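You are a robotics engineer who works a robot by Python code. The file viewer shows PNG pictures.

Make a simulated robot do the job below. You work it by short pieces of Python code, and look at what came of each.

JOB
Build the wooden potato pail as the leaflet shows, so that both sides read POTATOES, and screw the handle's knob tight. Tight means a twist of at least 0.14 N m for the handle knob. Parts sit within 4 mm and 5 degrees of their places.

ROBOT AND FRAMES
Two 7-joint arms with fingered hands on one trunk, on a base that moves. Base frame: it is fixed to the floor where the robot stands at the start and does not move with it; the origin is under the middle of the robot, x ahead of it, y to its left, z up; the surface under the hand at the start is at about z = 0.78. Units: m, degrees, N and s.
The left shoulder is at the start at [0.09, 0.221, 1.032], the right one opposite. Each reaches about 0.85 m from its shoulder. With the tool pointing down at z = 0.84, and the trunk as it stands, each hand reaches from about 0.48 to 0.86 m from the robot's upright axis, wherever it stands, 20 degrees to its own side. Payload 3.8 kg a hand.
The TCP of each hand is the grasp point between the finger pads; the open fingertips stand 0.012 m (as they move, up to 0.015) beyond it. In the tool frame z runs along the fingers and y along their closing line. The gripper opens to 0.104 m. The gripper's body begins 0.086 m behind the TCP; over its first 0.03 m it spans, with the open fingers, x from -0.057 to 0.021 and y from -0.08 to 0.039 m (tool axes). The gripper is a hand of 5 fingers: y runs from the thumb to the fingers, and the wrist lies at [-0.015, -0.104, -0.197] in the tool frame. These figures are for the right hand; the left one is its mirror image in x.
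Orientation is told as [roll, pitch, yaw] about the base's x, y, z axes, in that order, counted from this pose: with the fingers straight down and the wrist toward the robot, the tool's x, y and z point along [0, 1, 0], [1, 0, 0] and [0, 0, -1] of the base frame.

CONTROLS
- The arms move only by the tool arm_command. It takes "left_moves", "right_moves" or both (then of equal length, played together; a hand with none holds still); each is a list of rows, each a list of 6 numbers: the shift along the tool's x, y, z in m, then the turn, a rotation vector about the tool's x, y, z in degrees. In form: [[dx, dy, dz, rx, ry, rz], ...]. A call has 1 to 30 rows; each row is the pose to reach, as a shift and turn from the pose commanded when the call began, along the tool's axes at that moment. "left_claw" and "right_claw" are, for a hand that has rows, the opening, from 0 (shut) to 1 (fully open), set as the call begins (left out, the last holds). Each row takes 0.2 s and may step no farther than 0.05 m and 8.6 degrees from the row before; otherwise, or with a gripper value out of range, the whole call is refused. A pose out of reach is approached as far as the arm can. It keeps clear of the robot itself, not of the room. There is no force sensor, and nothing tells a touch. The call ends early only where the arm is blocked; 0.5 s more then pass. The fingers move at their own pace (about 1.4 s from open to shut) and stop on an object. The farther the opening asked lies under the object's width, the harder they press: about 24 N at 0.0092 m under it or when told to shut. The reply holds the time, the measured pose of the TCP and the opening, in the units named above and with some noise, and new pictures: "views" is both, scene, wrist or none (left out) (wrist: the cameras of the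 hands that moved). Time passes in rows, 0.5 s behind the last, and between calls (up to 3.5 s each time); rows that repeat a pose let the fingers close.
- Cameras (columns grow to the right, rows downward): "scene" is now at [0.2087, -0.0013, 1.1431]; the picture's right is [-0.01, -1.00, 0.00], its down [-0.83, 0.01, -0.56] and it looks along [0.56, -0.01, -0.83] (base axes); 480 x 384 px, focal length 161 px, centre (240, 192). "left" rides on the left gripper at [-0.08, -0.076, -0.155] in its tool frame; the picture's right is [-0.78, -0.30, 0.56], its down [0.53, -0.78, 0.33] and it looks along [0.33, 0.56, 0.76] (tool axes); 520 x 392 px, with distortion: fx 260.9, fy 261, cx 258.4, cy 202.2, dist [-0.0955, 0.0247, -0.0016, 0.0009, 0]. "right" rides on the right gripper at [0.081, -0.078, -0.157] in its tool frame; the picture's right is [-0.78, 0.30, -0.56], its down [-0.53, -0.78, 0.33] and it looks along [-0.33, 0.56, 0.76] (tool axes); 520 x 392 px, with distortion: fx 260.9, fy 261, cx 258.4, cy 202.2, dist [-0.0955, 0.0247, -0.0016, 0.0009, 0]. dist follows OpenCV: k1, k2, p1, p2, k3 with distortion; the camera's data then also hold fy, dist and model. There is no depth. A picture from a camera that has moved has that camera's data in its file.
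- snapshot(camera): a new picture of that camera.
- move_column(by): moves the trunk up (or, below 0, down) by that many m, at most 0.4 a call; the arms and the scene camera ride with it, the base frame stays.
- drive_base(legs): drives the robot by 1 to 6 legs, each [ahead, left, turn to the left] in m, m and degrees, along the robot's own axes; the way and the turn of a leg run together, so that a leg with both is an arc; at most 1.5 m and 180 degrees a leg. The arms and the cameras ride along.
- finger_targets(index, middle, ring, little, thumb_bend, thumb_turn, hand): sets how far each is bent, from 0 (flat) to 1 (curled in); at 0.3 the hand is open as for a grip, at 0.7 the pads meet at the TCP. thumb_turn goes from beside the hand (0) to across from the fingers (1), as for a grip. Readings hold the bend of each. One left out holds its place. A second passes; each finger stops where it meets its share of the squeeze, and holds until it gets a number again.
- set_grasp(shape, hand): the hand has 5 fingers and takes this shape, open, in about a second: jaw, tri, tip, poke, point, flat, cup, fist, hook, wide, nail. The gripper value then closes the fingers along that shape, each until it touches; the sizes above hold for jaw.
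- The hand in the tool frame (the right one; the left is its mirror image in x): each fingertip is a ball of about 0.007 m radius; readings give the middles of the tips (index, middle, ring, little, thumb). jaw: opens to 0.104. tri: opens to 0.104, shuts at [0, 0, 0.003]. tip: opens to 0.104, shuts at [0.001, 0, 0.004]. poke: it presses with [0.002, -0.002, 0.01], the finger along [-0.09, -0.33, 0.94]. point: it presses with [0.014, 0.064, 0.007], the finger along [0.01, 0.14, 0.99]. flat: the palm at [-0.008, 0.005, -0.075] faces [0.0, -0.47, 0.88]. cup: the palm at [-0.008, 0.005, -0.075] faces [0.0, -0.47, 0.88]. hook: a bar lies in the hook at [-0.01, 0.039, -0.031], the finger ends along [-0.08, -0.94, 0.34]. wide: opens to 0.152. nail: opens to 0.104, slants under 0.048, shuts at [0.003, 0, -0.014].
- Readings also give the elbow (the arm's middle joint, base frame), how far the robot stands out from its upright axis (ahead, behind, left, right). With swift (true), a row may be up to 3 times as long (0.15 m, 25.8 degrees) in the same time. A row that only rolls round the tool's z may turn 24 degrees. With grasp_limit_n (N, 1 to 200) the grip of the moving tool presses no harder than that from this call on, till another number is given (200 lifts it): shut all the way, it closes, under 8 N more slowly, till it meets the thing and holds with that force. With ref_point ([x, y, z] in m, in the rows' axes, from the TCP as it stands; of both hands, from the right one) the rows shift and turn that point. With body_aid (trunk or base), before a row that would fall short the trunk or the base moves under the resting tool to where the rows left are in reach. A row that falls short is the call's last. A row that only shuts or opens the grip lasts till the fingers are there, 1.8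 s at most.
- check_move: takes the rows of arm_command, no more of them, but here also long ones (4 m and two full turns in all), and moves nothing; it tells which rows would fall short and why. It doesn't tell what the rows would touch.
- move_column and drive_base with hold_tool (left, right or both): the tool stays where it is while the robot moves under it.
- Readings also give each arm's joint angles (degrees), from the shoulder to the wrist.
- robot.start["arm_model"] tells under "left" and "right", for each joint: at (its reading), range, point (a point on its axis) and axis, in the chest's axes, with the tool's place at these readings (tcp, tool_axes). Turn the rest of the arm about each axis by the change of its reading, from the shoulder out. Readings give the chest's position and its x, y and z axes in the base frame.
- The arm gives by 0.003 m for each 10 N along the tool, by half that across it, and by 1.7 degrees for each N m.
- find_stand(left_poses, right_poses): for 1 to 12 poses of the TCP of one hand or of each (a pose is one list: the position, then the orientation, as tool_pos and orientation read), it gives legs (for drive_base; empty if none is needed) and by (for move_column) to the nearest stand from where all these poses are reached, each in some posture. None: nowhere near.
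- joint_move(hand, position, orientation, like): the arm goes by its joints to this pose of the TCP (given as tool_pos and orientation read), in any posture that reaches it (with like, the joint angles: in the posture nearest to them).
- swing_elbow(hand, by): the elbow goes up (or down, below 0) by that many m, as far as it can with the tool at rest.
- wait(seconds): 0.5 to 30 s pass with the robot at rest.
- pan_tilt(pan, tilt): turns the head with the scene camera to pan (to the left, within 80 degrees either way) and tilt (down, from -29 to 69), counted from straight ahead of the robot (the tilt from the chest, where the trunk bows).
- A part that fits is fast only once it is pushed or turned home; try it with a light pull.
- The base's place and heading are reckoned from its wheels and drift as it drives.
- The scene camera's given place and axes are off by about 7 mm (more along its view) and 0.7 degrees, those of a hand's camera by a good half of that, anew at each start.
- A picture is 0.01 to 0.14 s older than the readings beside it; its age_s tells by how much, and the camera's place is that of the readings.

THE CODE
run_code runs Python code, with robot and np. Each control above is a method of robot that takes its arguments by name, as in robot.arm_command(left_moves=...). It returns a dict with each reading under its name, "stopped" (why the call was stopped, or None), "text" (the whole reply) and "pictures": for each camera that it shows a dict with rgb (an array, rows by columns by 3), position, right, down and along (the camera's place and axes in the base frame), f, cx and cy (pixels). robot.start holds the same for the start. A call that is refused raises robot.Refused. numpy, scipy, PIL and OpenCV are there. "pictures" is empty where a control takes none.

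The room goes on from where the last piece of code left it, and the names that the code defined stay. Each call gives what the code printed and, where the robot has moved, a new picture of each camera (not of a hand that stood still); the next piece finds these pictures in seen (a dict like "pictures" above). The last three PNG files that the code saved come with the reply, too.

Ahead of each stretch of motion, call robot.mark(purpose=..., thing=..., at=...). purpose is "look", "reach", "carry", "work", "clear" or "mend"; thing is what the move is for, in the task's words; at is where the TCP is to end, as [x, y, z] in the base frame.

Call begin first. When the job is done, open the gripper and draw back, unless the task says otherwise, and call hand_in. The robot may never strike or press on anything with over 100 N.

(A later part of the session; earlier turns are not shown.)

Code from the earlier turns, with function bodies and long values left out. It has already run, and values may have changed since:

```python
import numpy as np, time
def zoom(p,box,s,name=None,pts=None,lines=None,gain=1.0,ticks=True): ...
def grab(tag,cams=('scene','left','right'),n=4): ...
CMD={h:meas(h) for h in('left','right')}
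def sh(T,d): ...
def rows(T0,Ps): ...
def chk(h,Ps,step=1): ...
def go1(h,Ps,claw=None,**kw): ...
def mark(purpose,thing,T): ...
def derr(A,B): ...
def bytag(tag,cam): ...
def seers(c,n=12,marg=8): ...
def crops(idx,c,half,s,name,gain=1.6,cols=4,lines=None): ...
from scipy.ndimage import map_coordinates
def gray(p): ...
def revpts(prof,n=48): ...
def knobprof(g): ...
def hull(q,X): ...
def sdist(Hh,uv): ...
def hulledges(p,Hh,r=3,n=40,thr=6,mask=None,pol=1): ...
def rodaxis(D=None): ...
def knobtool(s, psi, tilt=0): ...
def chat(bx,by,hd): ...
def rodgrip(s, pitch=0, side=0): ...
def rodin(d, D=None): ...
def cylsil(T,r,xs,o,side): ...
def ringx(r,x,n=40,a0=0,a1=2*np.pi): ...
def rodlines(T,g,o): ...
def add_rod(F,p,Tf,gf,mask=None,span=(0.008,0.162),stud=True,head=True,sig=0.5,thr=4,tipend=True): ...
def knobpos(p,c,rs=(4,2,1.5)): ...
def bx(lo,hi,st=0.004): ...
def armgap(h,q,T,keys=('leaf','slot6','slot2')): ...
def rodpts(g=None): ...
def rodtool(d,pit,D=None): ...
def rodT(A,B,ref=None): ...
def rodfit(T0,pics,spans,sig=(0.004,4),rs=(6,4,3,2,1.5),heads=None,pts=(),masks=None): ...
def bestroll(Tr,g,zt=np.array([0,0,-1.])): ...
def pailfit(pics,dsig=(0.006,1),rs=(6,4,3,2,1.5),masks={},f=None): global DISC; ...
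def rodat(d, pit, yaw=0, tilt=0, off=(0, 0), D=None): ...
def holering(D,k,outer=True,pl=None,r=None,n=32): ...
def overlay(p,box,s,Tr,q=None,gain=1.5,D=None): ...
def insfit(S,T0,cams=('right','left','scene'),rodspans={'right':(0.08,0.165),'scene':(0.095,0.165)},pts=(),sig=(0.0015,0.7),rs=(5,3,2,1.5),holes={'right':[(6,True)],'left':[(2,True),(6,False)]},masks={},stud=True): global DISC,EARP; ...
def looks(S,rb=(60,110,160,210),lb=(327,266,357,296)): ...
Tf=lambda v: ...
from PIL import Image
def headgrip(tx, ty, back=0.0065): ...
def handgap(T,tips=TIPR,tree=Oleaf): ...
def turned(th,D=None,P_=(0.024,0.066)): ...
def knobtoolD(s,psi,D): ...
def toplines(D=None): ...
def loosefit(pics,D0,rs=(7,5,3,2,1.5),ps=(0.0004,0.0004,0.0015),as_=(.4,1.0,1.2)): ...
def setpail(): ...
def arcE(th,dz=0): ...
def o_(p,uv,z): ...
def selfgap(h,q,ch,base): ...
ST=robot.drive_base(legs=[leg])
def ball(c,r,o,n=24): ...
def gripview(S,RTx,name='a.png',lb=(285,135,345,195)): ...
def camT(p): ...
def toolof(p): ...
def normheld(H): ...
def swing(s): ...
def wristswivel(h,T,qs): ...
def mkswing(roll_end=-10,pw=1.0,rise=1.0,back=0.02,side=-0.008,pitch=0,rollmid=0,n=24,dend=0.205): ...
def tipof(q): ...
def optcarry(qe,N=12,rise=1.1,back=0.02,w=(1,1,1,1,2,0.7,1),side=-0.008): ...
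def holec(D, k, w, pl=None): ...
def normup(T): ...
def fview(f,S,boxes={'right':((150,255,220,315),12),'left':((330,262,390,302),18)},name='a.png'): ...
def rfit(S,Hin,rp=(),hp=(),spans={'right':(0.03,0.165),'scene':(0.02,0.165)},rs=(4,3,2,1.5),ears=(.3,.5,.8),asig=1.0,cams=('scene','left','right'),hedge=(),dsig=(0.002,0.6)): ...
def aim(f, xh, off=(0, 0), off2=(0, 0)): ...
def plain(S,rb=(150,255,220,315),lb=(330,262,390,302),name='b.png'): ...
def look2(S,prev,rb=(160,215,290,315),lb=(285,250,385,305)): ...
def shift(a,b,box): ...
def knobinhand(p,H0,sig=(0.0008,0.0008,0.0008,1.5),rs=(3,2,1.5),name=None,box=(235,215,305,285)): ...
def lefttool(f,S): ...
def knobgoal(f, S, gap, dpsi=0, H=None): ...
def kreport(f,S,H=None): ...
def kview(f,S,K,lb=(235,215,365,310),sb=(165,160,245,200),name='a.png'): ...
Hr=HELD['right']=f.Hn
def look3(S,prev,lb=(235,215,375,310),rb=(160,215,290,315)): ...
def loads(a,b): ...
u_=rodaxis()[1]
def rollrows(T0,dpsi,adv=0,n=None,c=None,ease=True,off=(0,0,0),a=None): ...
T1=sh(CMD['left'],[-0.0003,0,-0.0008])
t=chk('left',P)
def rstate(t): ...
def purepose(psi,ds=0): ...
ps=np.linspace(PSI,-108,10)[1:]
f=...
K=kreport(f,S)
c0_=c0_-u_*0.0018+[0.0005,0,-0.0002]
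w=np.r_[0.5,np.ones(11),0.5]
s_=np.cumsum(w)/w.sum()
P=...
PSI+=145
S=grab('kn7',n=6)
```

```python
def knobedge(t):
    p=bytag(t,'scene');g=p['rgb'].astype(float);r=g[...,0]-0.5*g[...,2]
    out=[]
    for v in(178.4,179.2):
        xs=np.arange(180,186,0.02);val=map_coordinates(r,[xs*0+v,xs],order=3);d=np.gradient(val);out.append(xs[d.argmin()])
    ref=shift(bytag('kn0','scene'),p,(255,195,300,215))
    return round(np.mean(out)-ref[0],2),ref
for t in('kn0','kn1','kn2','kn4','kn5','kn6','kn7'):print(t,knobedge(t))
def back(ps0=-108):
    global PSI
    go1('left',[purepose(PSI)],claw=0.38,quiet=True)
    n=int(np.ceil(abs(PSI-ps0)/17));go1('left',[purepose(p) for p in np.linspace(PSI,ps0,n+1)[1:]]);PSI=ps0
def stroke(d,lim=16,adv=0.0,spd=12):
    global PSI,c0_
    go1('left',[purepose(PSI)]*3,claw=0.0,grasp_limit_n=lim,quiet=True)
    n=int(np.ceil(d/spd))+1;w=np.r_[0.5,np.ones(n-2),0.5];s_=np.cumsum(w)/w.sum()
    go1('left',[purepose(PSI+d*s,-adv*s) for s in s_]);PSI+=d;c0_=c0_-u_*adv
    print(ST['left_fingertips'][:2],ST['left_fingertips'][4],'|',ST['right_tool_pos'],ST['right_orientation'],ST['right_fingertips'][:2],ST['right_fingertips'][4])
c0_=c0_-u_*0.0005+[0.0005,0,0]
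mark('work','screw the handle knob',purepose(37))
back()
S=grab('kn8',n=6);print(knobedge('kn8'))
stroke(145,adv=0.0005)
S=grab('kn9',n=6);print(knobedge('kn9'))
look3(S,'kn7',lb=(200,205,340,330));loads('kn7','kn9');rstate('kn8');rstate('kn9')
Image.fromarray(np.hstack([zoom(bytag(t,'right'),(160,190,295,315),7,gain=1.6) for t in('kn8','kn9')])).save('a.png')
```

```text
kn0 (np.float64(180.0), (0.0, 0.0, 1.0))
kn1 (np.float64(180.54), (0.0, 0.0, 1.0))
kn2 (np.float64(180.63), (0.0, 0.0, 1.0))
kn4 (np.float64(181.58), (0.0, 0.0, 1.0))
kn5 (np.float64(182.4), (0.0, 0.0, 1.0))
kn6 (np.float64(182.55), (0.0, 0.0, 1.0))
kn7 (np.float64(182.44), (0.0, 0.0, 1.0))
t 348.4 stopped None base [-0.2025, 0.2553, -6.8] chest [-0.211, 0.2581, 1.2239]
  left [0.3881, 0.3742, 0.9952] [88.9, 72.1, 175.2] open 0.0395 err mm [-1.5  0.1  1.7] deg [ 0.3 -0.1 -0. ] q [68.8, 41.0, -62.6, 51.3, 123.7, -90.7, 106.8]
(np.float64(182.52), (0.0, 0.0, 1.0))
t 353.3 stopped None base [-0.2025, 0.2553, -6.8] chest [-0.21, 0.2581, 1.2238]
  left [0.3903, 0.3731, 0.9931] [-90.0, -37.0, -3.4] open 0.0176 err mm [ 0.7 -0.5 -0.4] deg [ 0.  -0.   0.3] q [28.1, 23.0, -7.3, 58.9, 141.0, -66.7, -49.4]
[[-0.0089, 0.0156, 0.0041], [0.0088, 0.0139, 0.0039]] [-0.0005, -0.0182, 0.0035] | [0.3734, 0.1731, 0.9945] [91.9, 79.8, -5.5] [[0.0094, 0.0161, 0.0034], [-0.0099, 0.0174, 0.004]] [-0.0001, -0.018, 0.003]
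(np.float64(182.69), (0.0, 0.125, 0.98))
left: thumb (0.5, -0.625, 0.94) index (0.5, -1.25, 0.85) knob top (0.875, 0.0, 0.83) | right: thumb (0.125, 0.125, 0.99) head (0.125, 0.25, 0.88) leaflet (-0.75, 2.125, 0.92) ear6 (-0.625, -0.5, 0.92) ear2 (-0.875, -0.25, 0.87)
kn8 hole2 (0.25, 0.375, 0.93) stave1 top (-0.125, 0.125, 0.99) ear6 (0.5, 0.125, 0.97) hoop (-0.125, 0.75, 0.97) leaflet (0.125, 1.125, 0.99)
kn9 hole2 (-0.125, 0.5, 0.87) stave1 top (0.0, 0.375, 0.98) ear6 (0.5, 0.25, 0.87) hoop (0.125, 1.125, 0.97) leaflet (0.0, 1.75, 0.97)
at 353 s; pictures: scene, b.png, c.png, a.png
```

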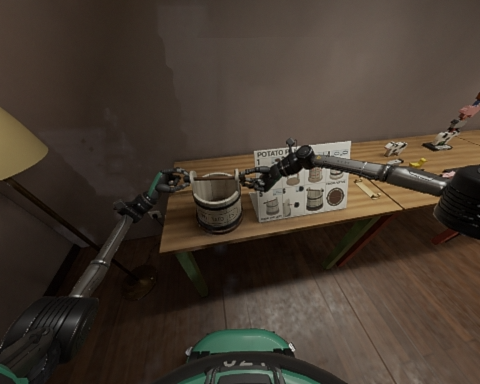

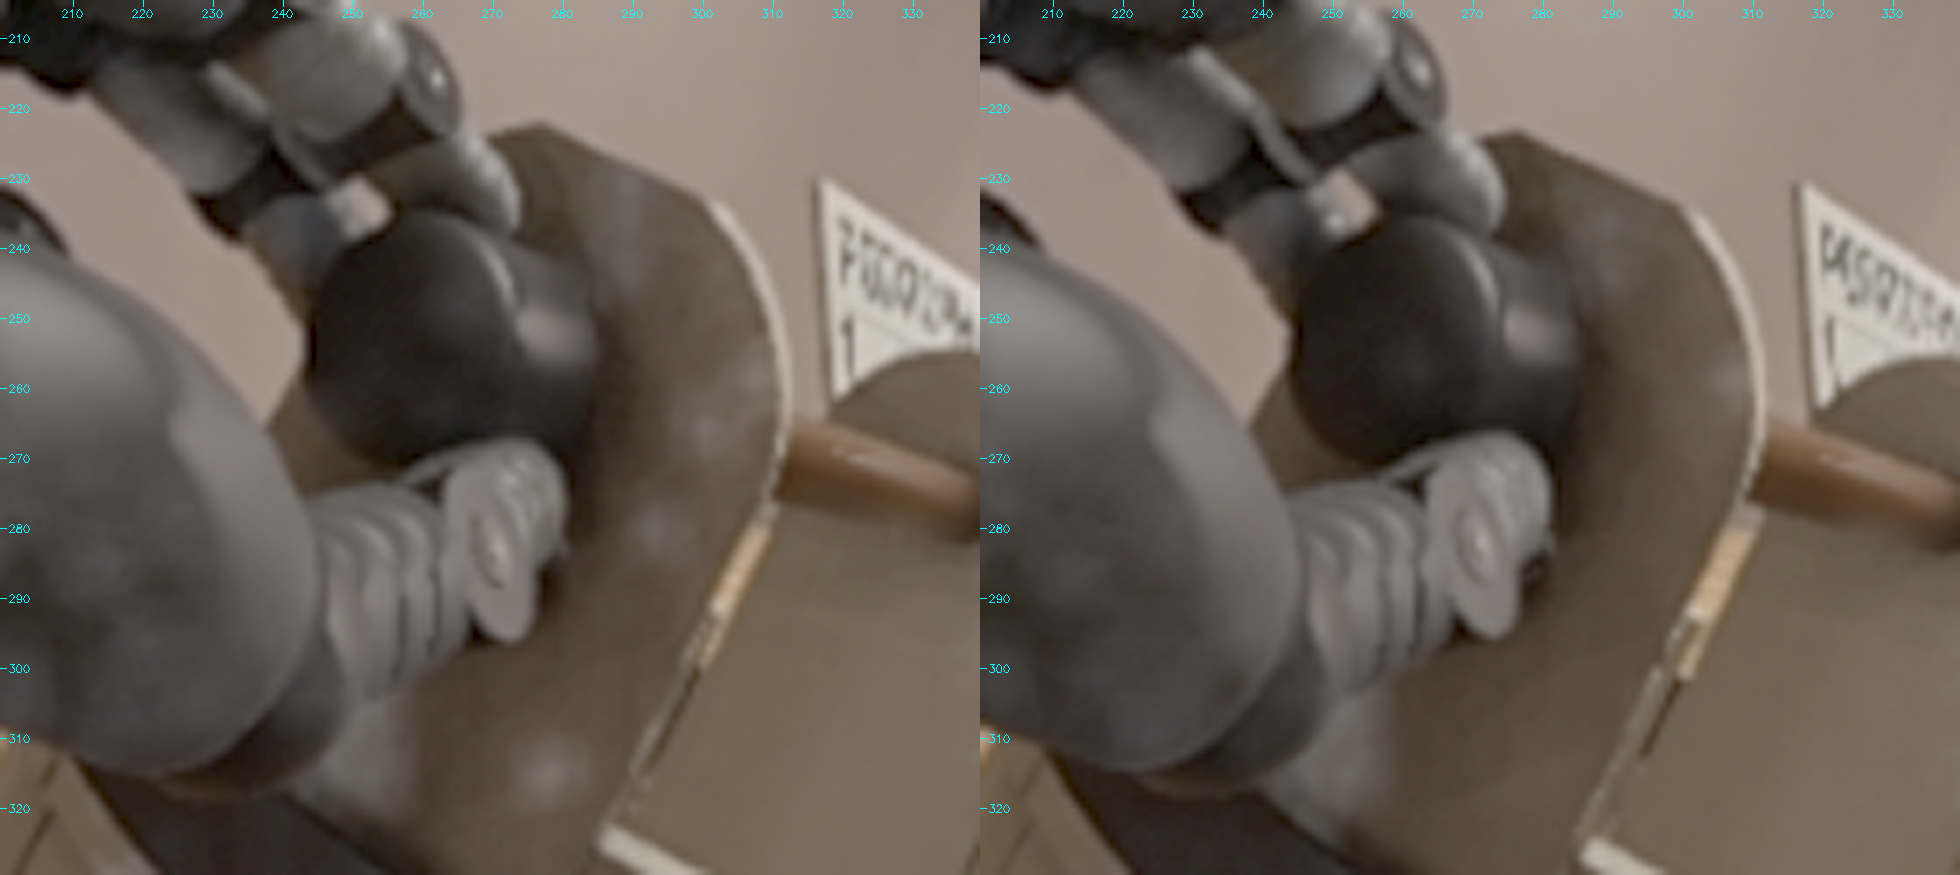

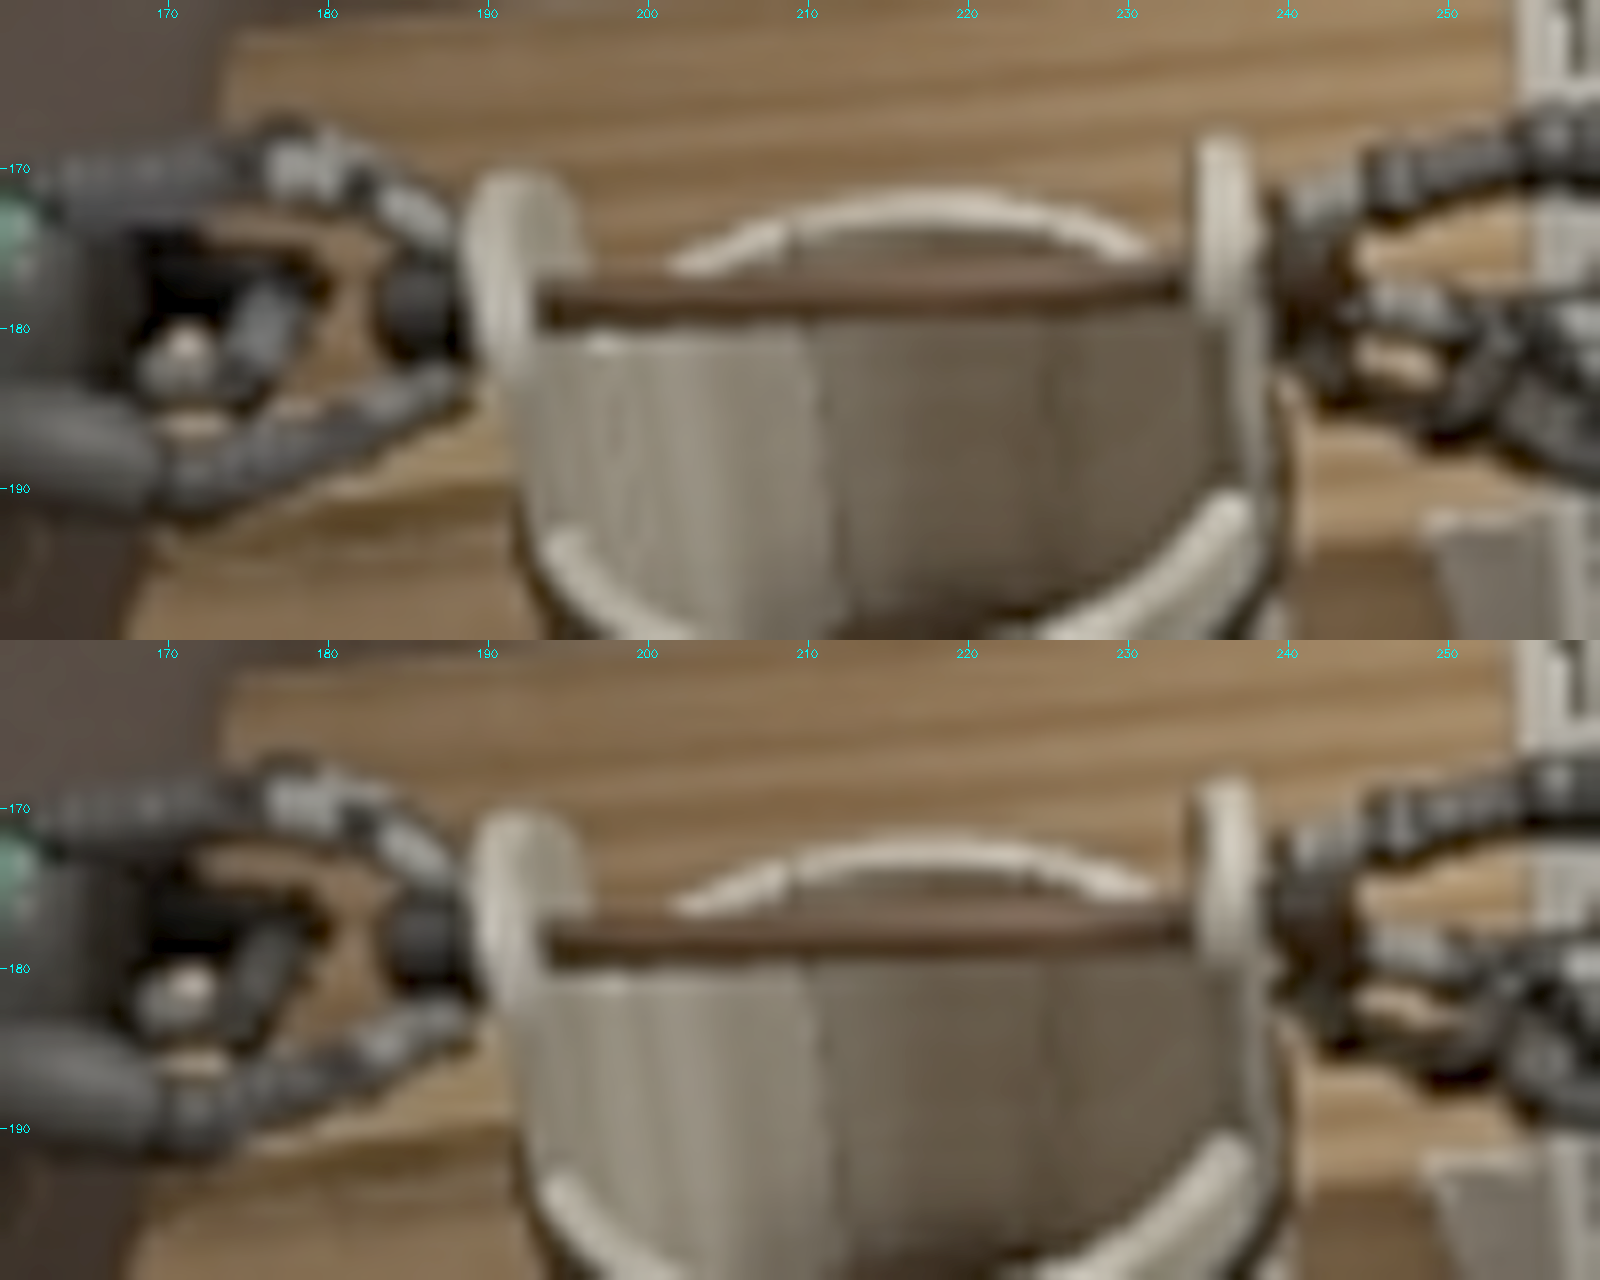

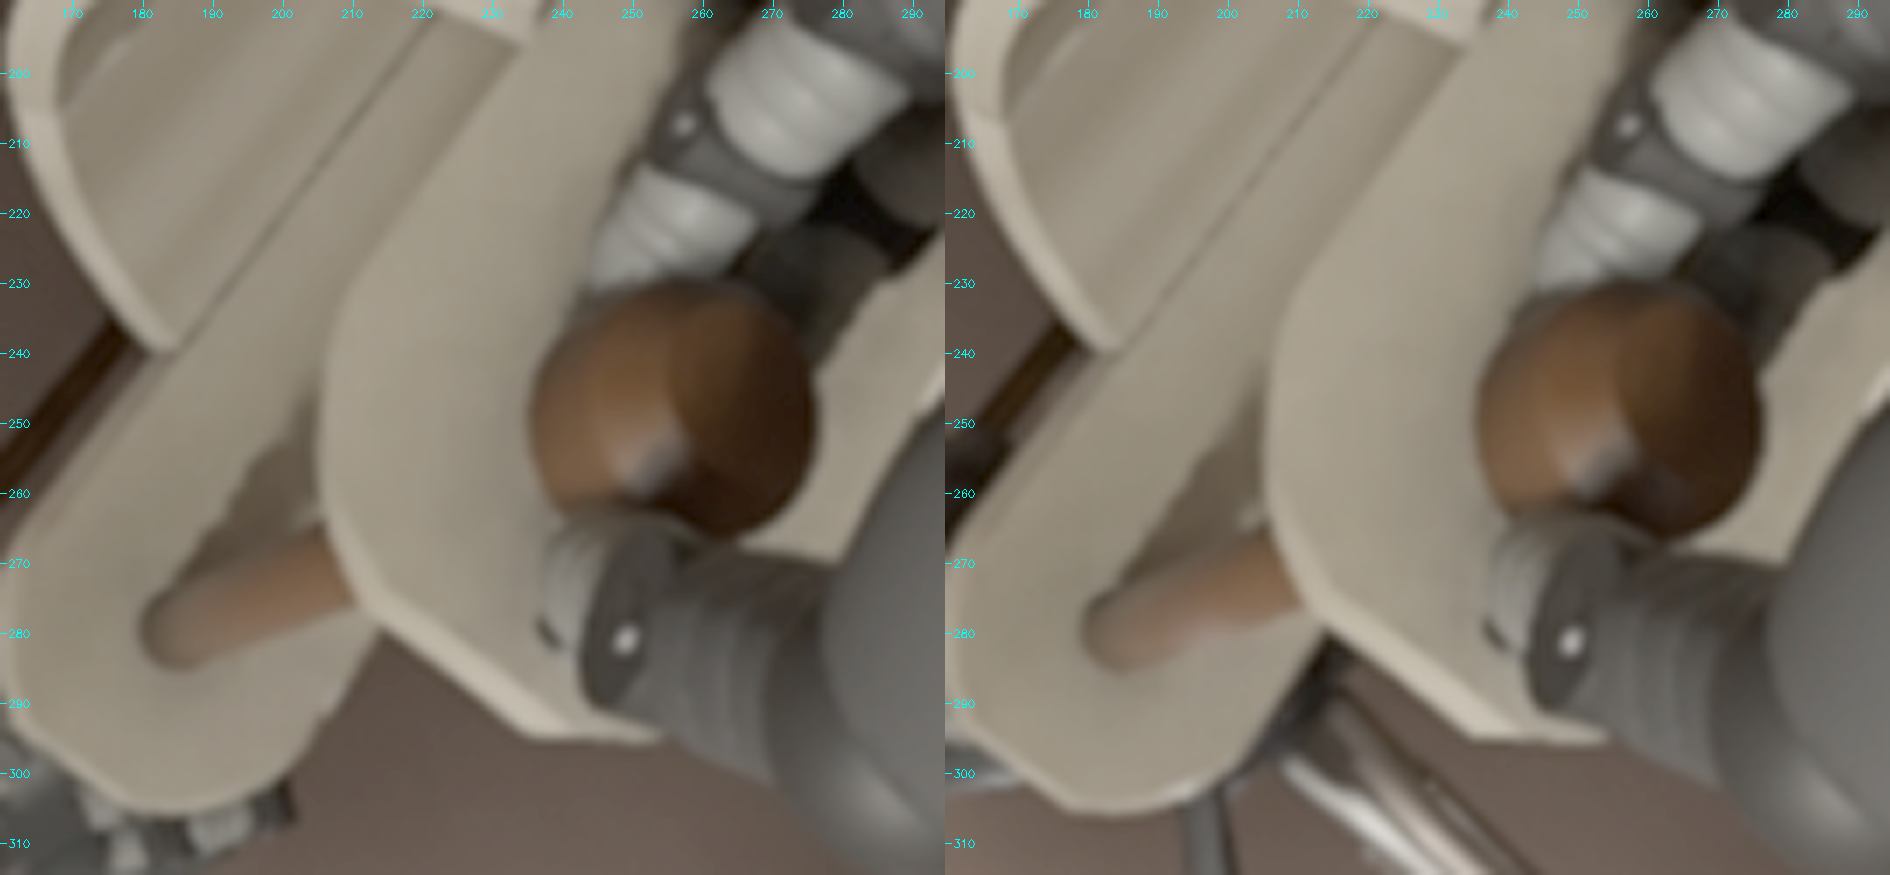

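```python
mark('work','handle knob: light pull',purepose(PSI,0.0045))
go1('left',[purepose(PSI,0.002),purepose(PSI,0.0045)])
print(ST['right_tool_pos'],ST['right_orientation'])
S=grab('kn10',n=6);print(knobedge('kn10'))
look3(S,'kn9',lb=(200,205,340,330));loads('kn9','kn10');rstate('kn10')
```

```text
t 354.2 stopped None base [-0.2025, 0.2553, -6.8] chest [-0.2104, 0.2582, 1.2238]
  left [0.3901, 0.3761, 0.9945] [-90.0, -36.9, -3.6] open 0.0176 err mm [ 0.2 -2.   1. ] deg [0.  0.1 0.1] q [28.5, 23.2, -7.2, 58.2, 141.0, -67.2, -49.2]
[0.3737, 0.1756, 0.9944] [92.1, 79.8, -5.1]
(np.float64(182.22), (0.0, 0.125, 0.99))
left: thumb (0.0, -0.125, 0.98) index (0.0, -0.125, 0.98) knob top (0.375, 0.125, 0.91) | right: thumb (0.0, 0.0, 0.99) head (-0.125, 0.0, 0.94) leaflet (0.0, -3.0, 0.12) ear6 (-0.5, -0.375, 0.93) ear2 (-0.375, -0.875, 0.95)
kn10 hole2 (-0.25, -0.5, 0.89) stave1 top (0.0, -0.875, 0.98) ear6 (0.0, 0.0, 0.83) hoop (0.25, -0.5, 0.86) leaflet (0.125, -3.0, 0.66)
at 354 s; pictures: scene, left, b.png, c.png
```

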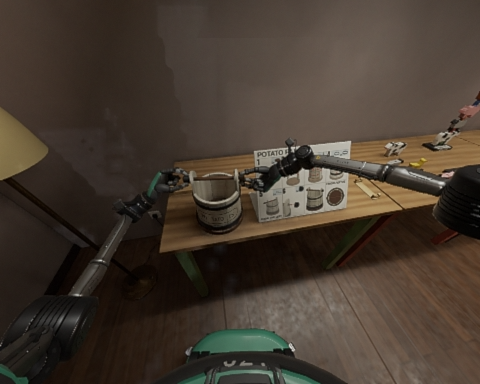

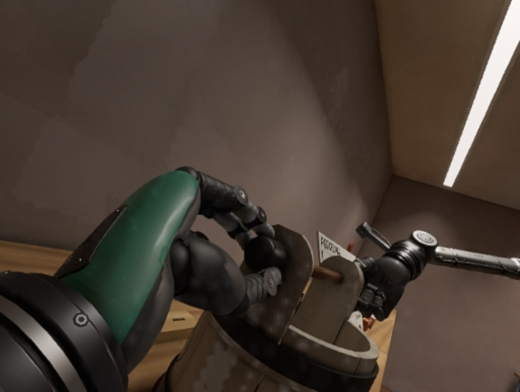

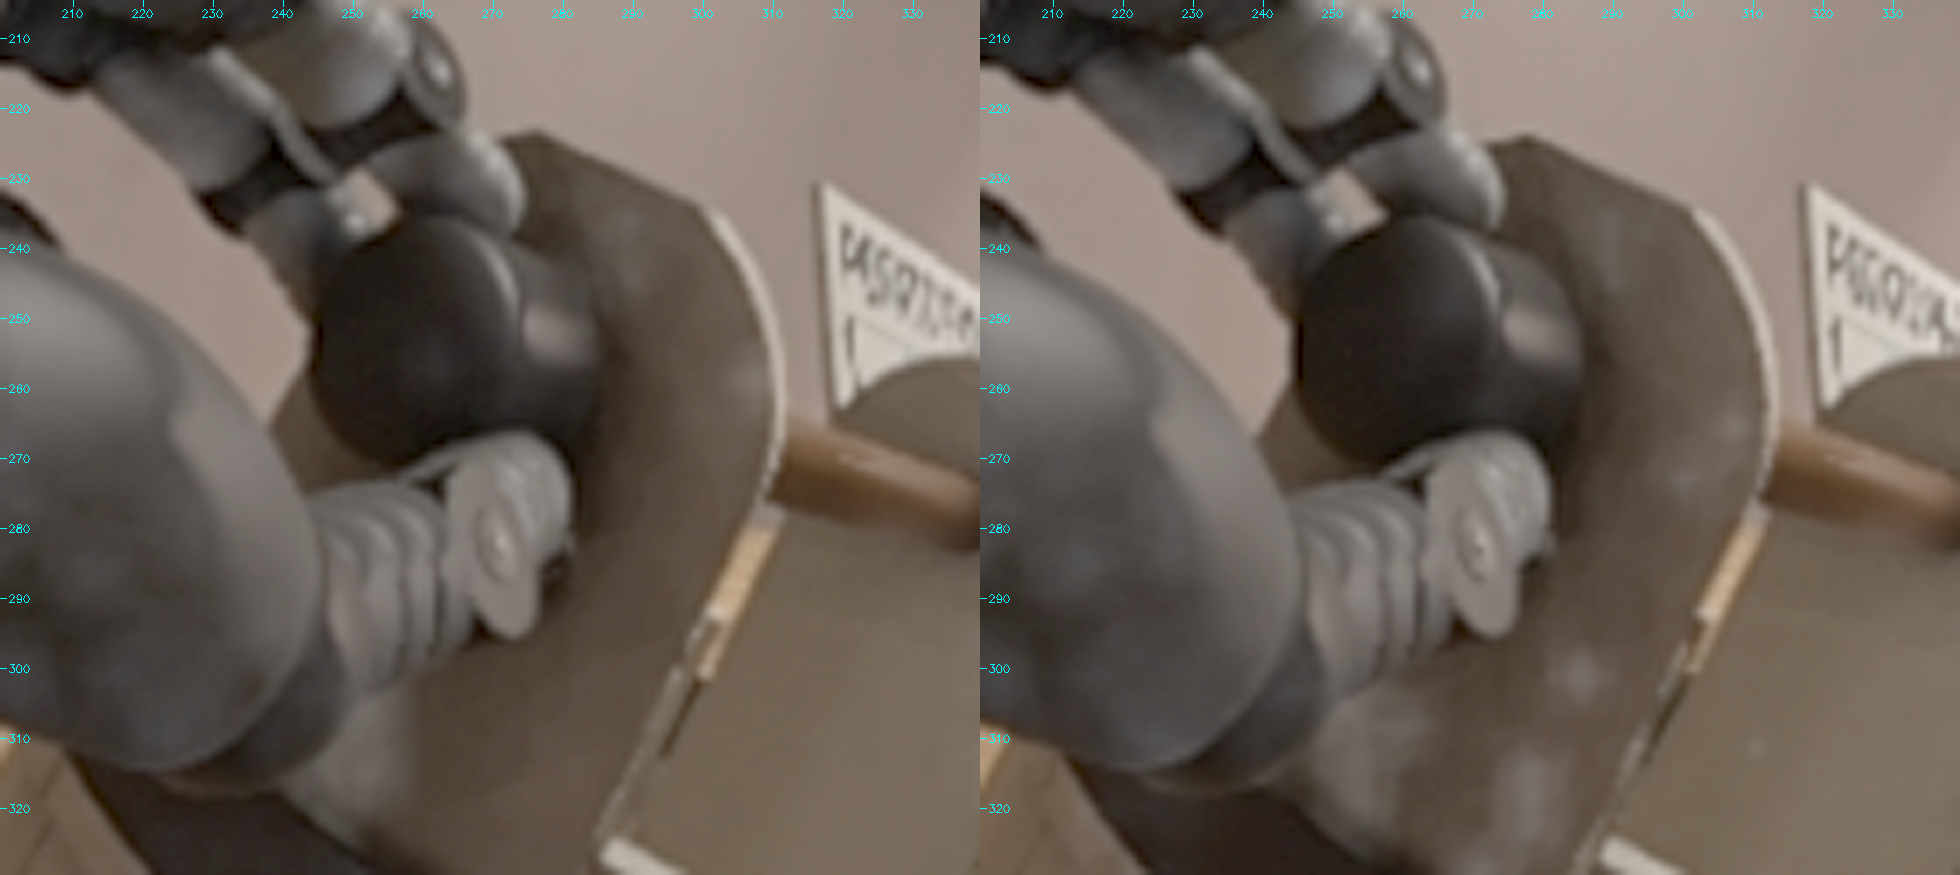

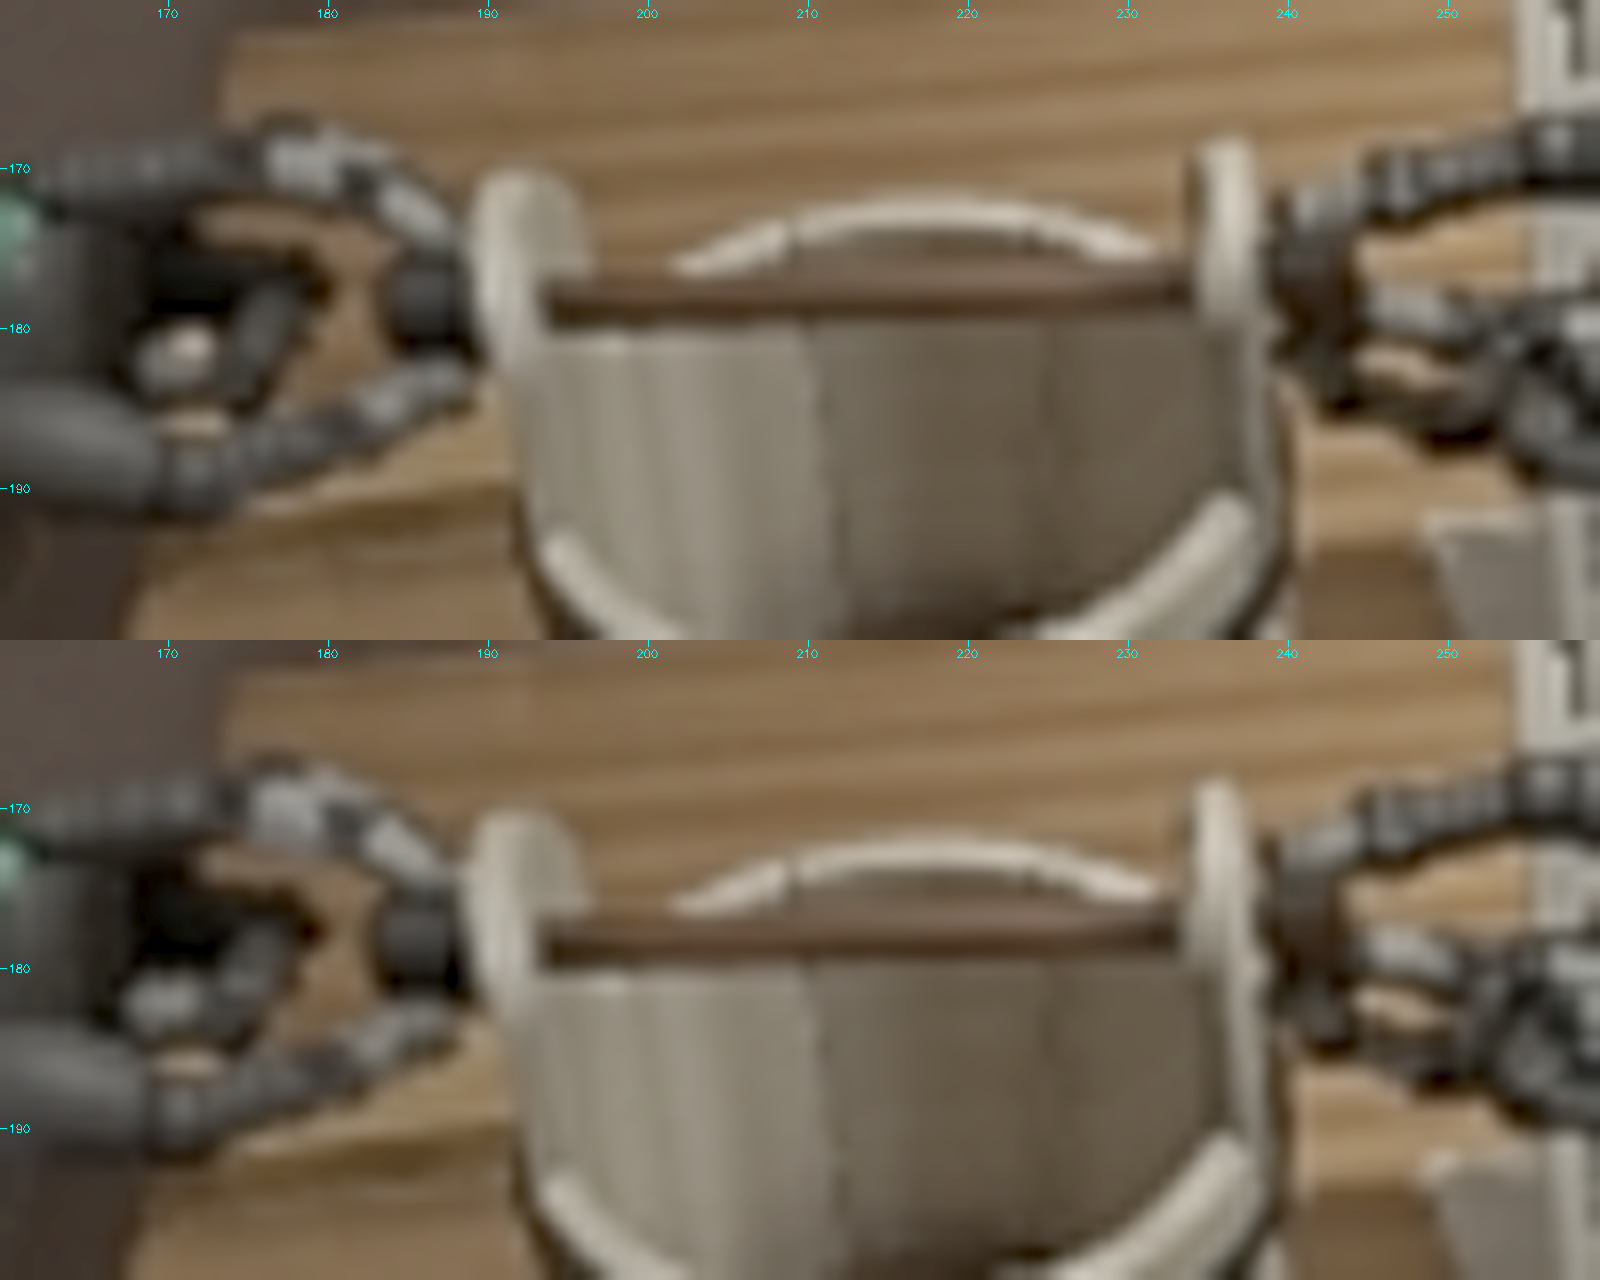

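```python
mark('work','screw the handle knob',purepose(37))
go1('left',[purepose(PSI,0.002),purepose(PSI)],quiet=True)
back()
S=grab('kn11',n=6)
print(ST['left_fingertips'][:2],ST['left_fingertips'][4],'|',ST['right_tool_pos'],ST['right_orientation'],ST['right_fingertips'][:2],ST['right_fingertips'][4])
stroke(145)
S=grab('kn12',n=6)
for t in('kn8','kn9','kn11','kn12'):print(t,knobedge(t))
loads('kn9','kn12');rstate('kn9');rstate('kn11');rstate('kn12')
look3(S,'kn9',lb=(200,205,340,330))
```

```text
t 359.0 stopped None base [-0.2025, 0.2554, -6.8] chest [-0.2105, 0.2588, 1.2242]
  left [0.3889, 0.3735, 0.9931] [89.6, 72.0, 175.9] open 0.0404 err mm [-0.7 -0.1 -0.4] deg [ 0.1 -0.   0. ] q [69.2, 40.6, -63.4, 50.5, 124.3, -90.5, 106.5]
[[-0.008, 0.0262, 0.0037], [0.0083, 0.0282, 0.0031]] [0.0009, -0.0282, 0.0036] | [0.3732, 0.1744, 0.9939] [91.5, 79.9, -5.8] [[0.0094, 0.0161, 0.0034], [-0.0088, 0.0174, 0.0029]] [-0.0001, -0.018, 0.003]
t 364.2 stopped None base [-0.2025, 0.2553, -6.8] chest [-0.2106, 0.2584, 1.2241]
  left [0.3889, 0.3739, 0.9942] [-90.2, -37.0, -3.7] open 0.0182 err mm [-0.7  0.3  0.7] deg [-0.2  0.  -0.1] q [28.5, 23.4, -8.2, 58.3, 142.0, -67.0, -49.7]
[[-0.0077, 0.0149, 0.0044], [0.0091, 0.0169, 0.0047]] [-0.0003, -0.0176, 0.0032] | [0.3733, 0.1745, 0.9941] [91.7, 79.8, -5.7] [[0.0094, 0.0161, 0.0034], [-0.009, 0.0173, 0.004]] [-0.0015, -0.0181, 0.0032]
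kn8 (np.float64(182.52), (0.0, 0.0, 1.0))
kn9 (np.float64(182.69), (0.0, 0.125, 0.98))
kn11 (np.float64(182.65), (0.0, 0.125, 0.99))
kn12 (np.float64(182.77), (0.0, 0.125, 0.99))
left: thumb (-0.5, -0.5, 0.94) index (-0.5, 1.25, 0.76) knob top (-2.0, 0.5, 0.64) | right: thumb (0.375, 0.0, 0.98) head (0.125, 0.25, 0.94) leaflet (-0.125, -2.5, 0.93) ear6 (-0.125, -0.375, 0.96) ear2 (-0.125, -0.625, 0.91)
kn9 hole2 (-0.125, 0.5, 0.87) stave1 top (0.0, 0.375, 0.98) ear6 (0.5, 0.25, 0.87) hoop (0.125, 1.125, 0.97) leaflet (0.0, 1.75, 0.97)
kn11 hole2 (-0.375, 0.0, 0.95) stave1 top (-0.125, 0.0, 0.99) ear6 (0.125, -0.125, 0.95) hoop (-0.375, 0.0, 0.94) leaflet (-0.625, -0.75, 0.98)
kn12 hole2 (-0.5, -0.25, 0.97) stave1 top (0.125, 0.0, 0.97) ear6 (0.375, -0.125, 0.86) hoop (-0.125, 0.0, 0.93) leaflet (-0.125, -0.875, 0.99)
at 364 s; pictures: scene, left, b.png, c.png
```

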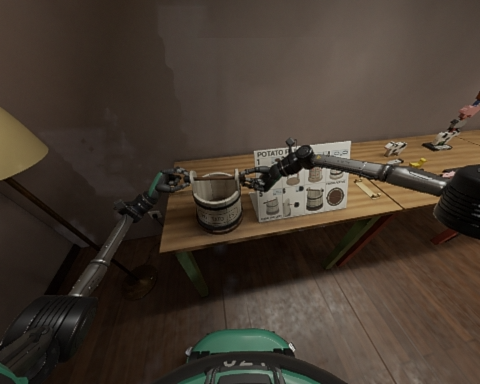

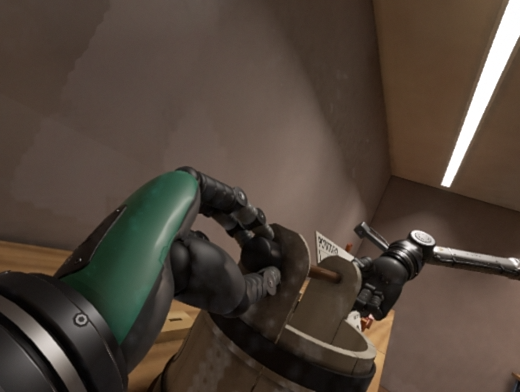

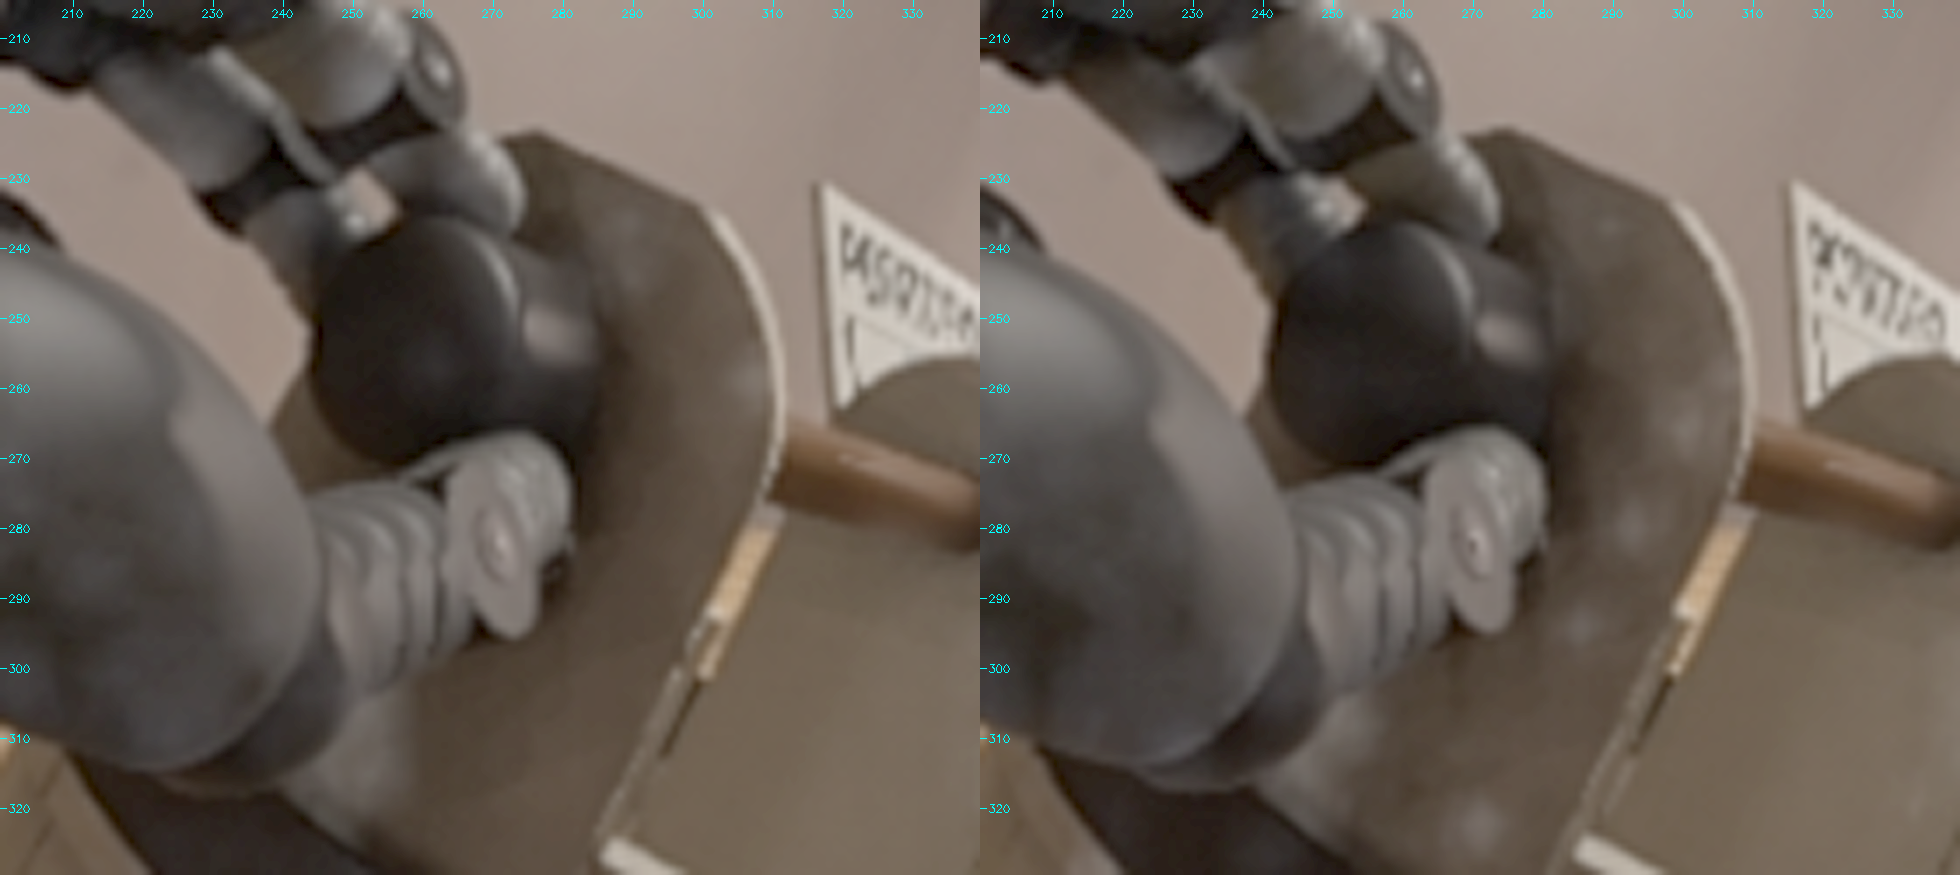

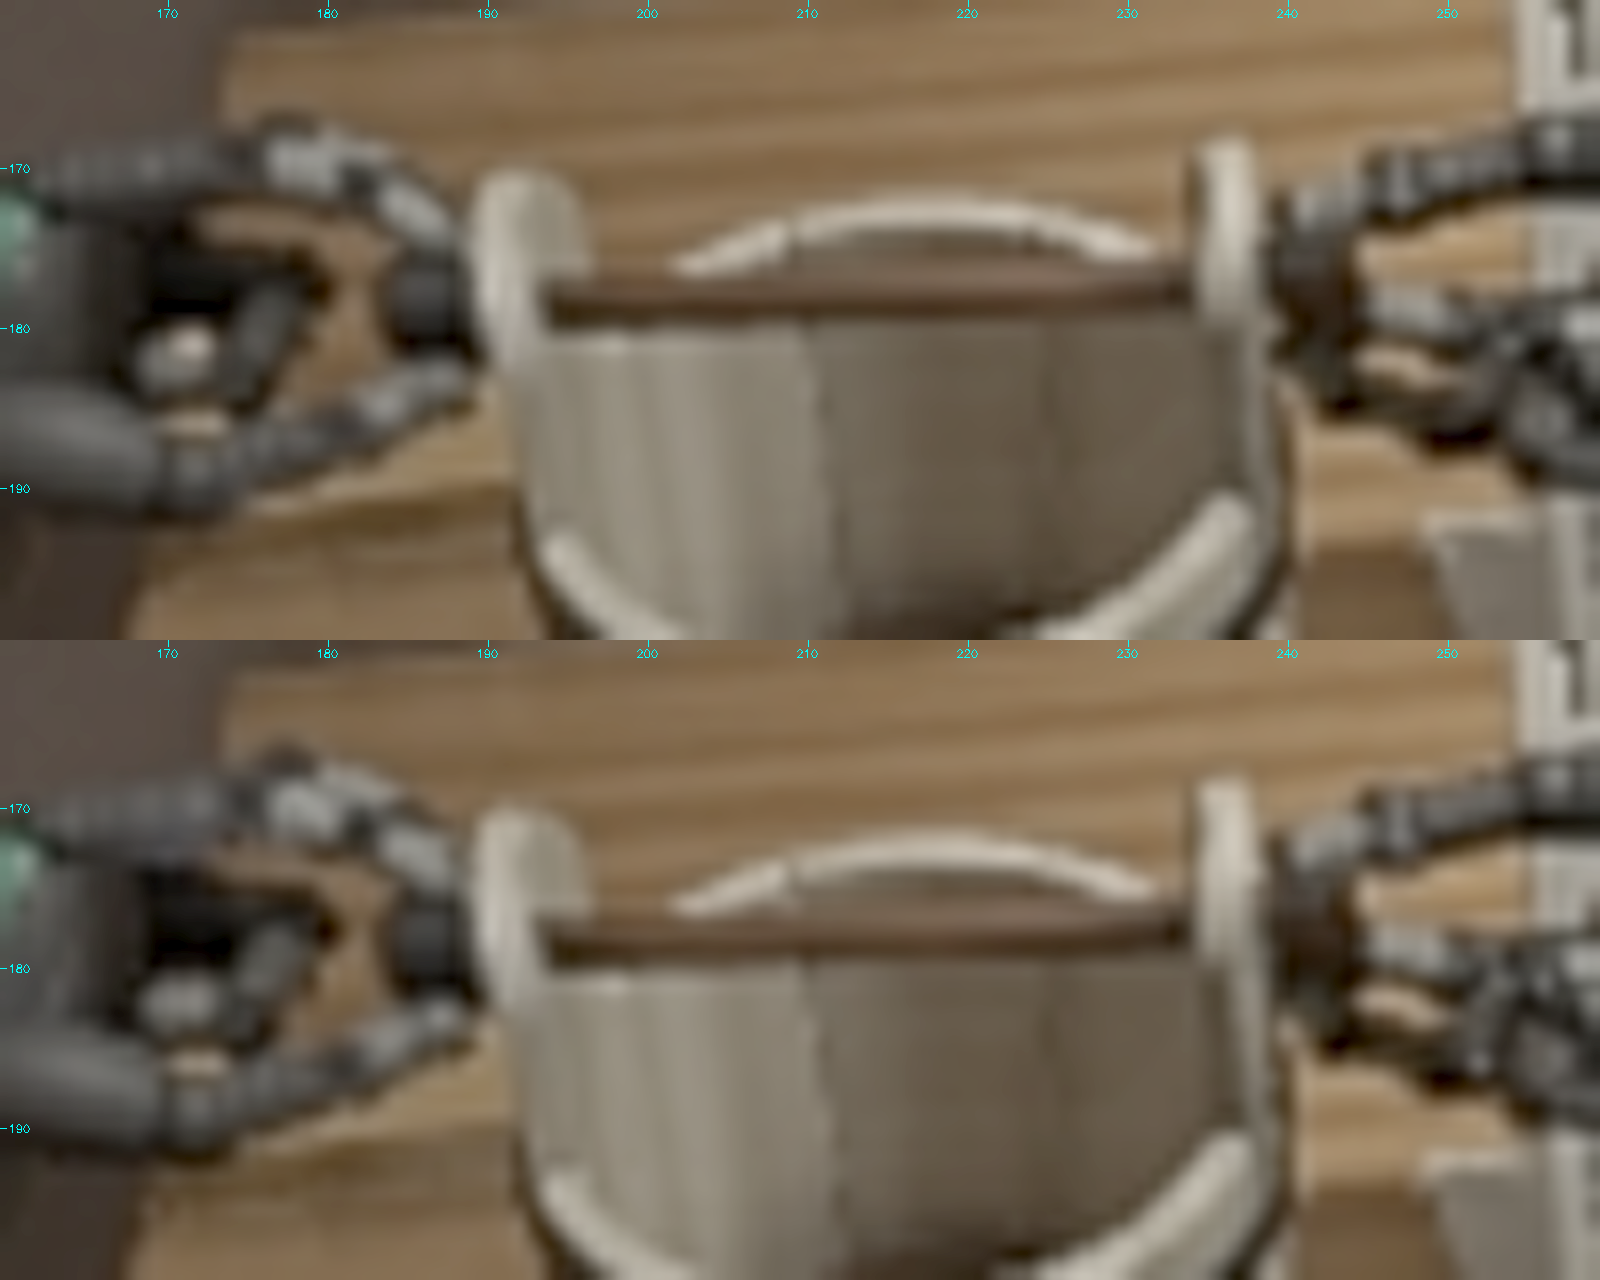

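```python
r=robot.snapshot(camera='right');print(r.keys());print(r['text'][:1500])
print(ST.keys())
for t in ('kn0','kn3','kn5','kn7','kn8','kn9','kn10','kn11','kn12'):
    try:
        s=bytag(t,'left')['st']
        print(t,np.round(np.array(s['left_fingertips'])[[0,1,4]].ravel()*1e3,1),np.round(np.array(s['right_fingertips'])[[0,1,4]].ravel()*1e3,1),s['left_orientation'],s['right_orientation'],{k:v for k,v in s.items() if 'bend' in k or 'finger' in k and 'tips' not in k})
    except Exception as e: print(t,e)
Image.fromarray(np.hstack([zoom(bytag(t,'right'),(190,205,320,320),7,gain=1.8) for t in('kn11','kn12')])[:,:2000]).save('b.png')
```

```text
dict_keys(['stopped', 'text', 'taken', 'pictures'])
taken
dict_keys(['stopped', 'text', 't', 'left_tool_pos', 'left_orientation', 'left_opening', 'left_shape', 'left_bend', 'left_fingertips', 'left_joint angles', 'left_elbow', 'right_tool_pos', 'right_orientation', 'right_opening', 'right_shape', 'right_bend', 'right_fingertips', 'right_joint angles', 'right_elbow', "left joints allow a turn about the tool's z of", 'trunk travel left (down, up)', 'robot x, y, heading', 'stands out', 'chest position', 'chest axes', 'head pan, tilt', 'pictures'])
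kn0 [ -7.7  17.7   3.3   8.8  15.2   3.1   0.6 -17.1   1.4] [  9.4  16.1   3.4  -9.1  17.    3.7  -0.1 -18.    3. ] [87.0, 68.0, 173.0] [91.9, 79.7, -5.5] {'left_bend': [0.63, 0.64, 1.0, 1.0, 0.61, 1.0], 'right_bend': [0.62, 0.63, 0.98, 0.99, 0.62, 1.0]}
kn3 [ -7.7  17.7   3.3   8.8  15.2   3.1   0.4 -17.2   2. ] [  9.4  16.1   3.4 -10.6  16.8   3.   -0.1 -18.    3. ] [-89.1, 36.9, -2.5] [92.0, 79.8, -5.3] {'left_bend': [0.63, 0.64, 1.0, 1.0, 0.62, 1.0], 'right_bend': [0.62, 0.63, 1.0, 1.0, 0.62, 1.0]}
kn5 [ -8.8  28.3   2.4   8.2  27.8   3.9   0.7 -28.8   3. ] [  9.4  16.1   3.4  -8.2  17.2   3.2  -0.1 -18.    3. ] [89.5, 72.0, 175.5] [91.7, 79.7, -5.7] {'left_bend': [0.54, 0.54, 0.95, 0.96, 0.52, 1.0], 'right_bend': [0.62, 0.62, 1.0, 1.0, 0.62, 1.0]}
kn7 [ -7.9  15.7   4.1   8.4  13.9   4.3  -0.5 -17.8   2.8] [  9.4  16.1   3.4  -9.9  17.4   4.   -0.1 -18.    3. ] [-89.9, -37.0, -3.4] [91.8, 79.7, -5.6] {'left_bend': [0.62, 0.65, 1.0, 1.0, 0.61, 1.0], 'right_bend': [0.62, 0.62, 1.0, 1.0, 0.62, 1.0]}
kn8 [ -8.8  26.9   5.    8.6  27.2   4.2   0.8 -27.7   2.6] [  9.4  16.1   3.4  -9.9  17.4   4.   -0.1 -18.    3. ] [88.9, 72.1, 175.2] [91.9, 79.9, -5.5] {'left_bend': [0.54, 0.55, 0.95, 0.96, 0.55, 1.0], 'right_bend': [0.62, 0.63, 1.0, 1.0, 0.62, 1.0]}
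kn9 [ -8.9  15.6   4.1   8.8  13.9   3.9  -0.5 -18.2   3.5] [  9.4  16.1   3.4  -9.9  17.4   4.   -0.1 -18.    3. ] [-90.0, -37.0, -3.4] [91.9, 79.8, -5.5] {'left_bend': [0.63, 0.64, 1.0, 1.0, 0.62, 1.0], 'right_bend': [0.63, 0.63, 1.0, 1.0, 0.62, 1.0]}
kn10 [ -8.9  15.6   4.1   8.9  14.7   4.1  -0.5 -18.2   3.5] [  9.4  16.1   3.4  -9.9  17.4   4.   -0.1 -18.    3. ] [-90.0, -36.9, -3.6] [92.1, 79.8, -5.1] {'left_bend': [0.63, 0.64, 1.0, 1.0, 0.62, 1.0], 'right_bend': [0.63, 0.63, 1.0, 1.0, 0.62, 1.0]}
kn11 [ -8.   26.2   3.7   8.3  28.2   3.1   0.9 -28.2   3.6] [  9.4  16.1   3.4  -8.8  17.4   2.9  -0.1 -18.    3. ] [89.6, 72.0, 175.9] [91.5, 79.9, -5.8] {'left_bend': [0.56, 0.55, 0.95, 0.96, 0.54, 1.0], 'right_bend': [0.62, 0.63, 1.0, 1.0, 0.62, 1.0]}
kn12 [ -7.7  14.9   4.4   9.1  16.9   4.7  -0.3 -17.6   3.2] [  9.4  16.1   3.4  -9.   17.3   4.   -1.5 -18.1   3.2] [-90.2, -37.0, -3.7] [91.7, 79.8, -5.7] {'left_bend': [0.64, 0.63, 1.0, 1.0, 0.62, 1.0], 'right_bend': [0.63, 0.63, 1.0, 1.0, 0.62, 1.0]}
at 364 s; pictures: b.png
```

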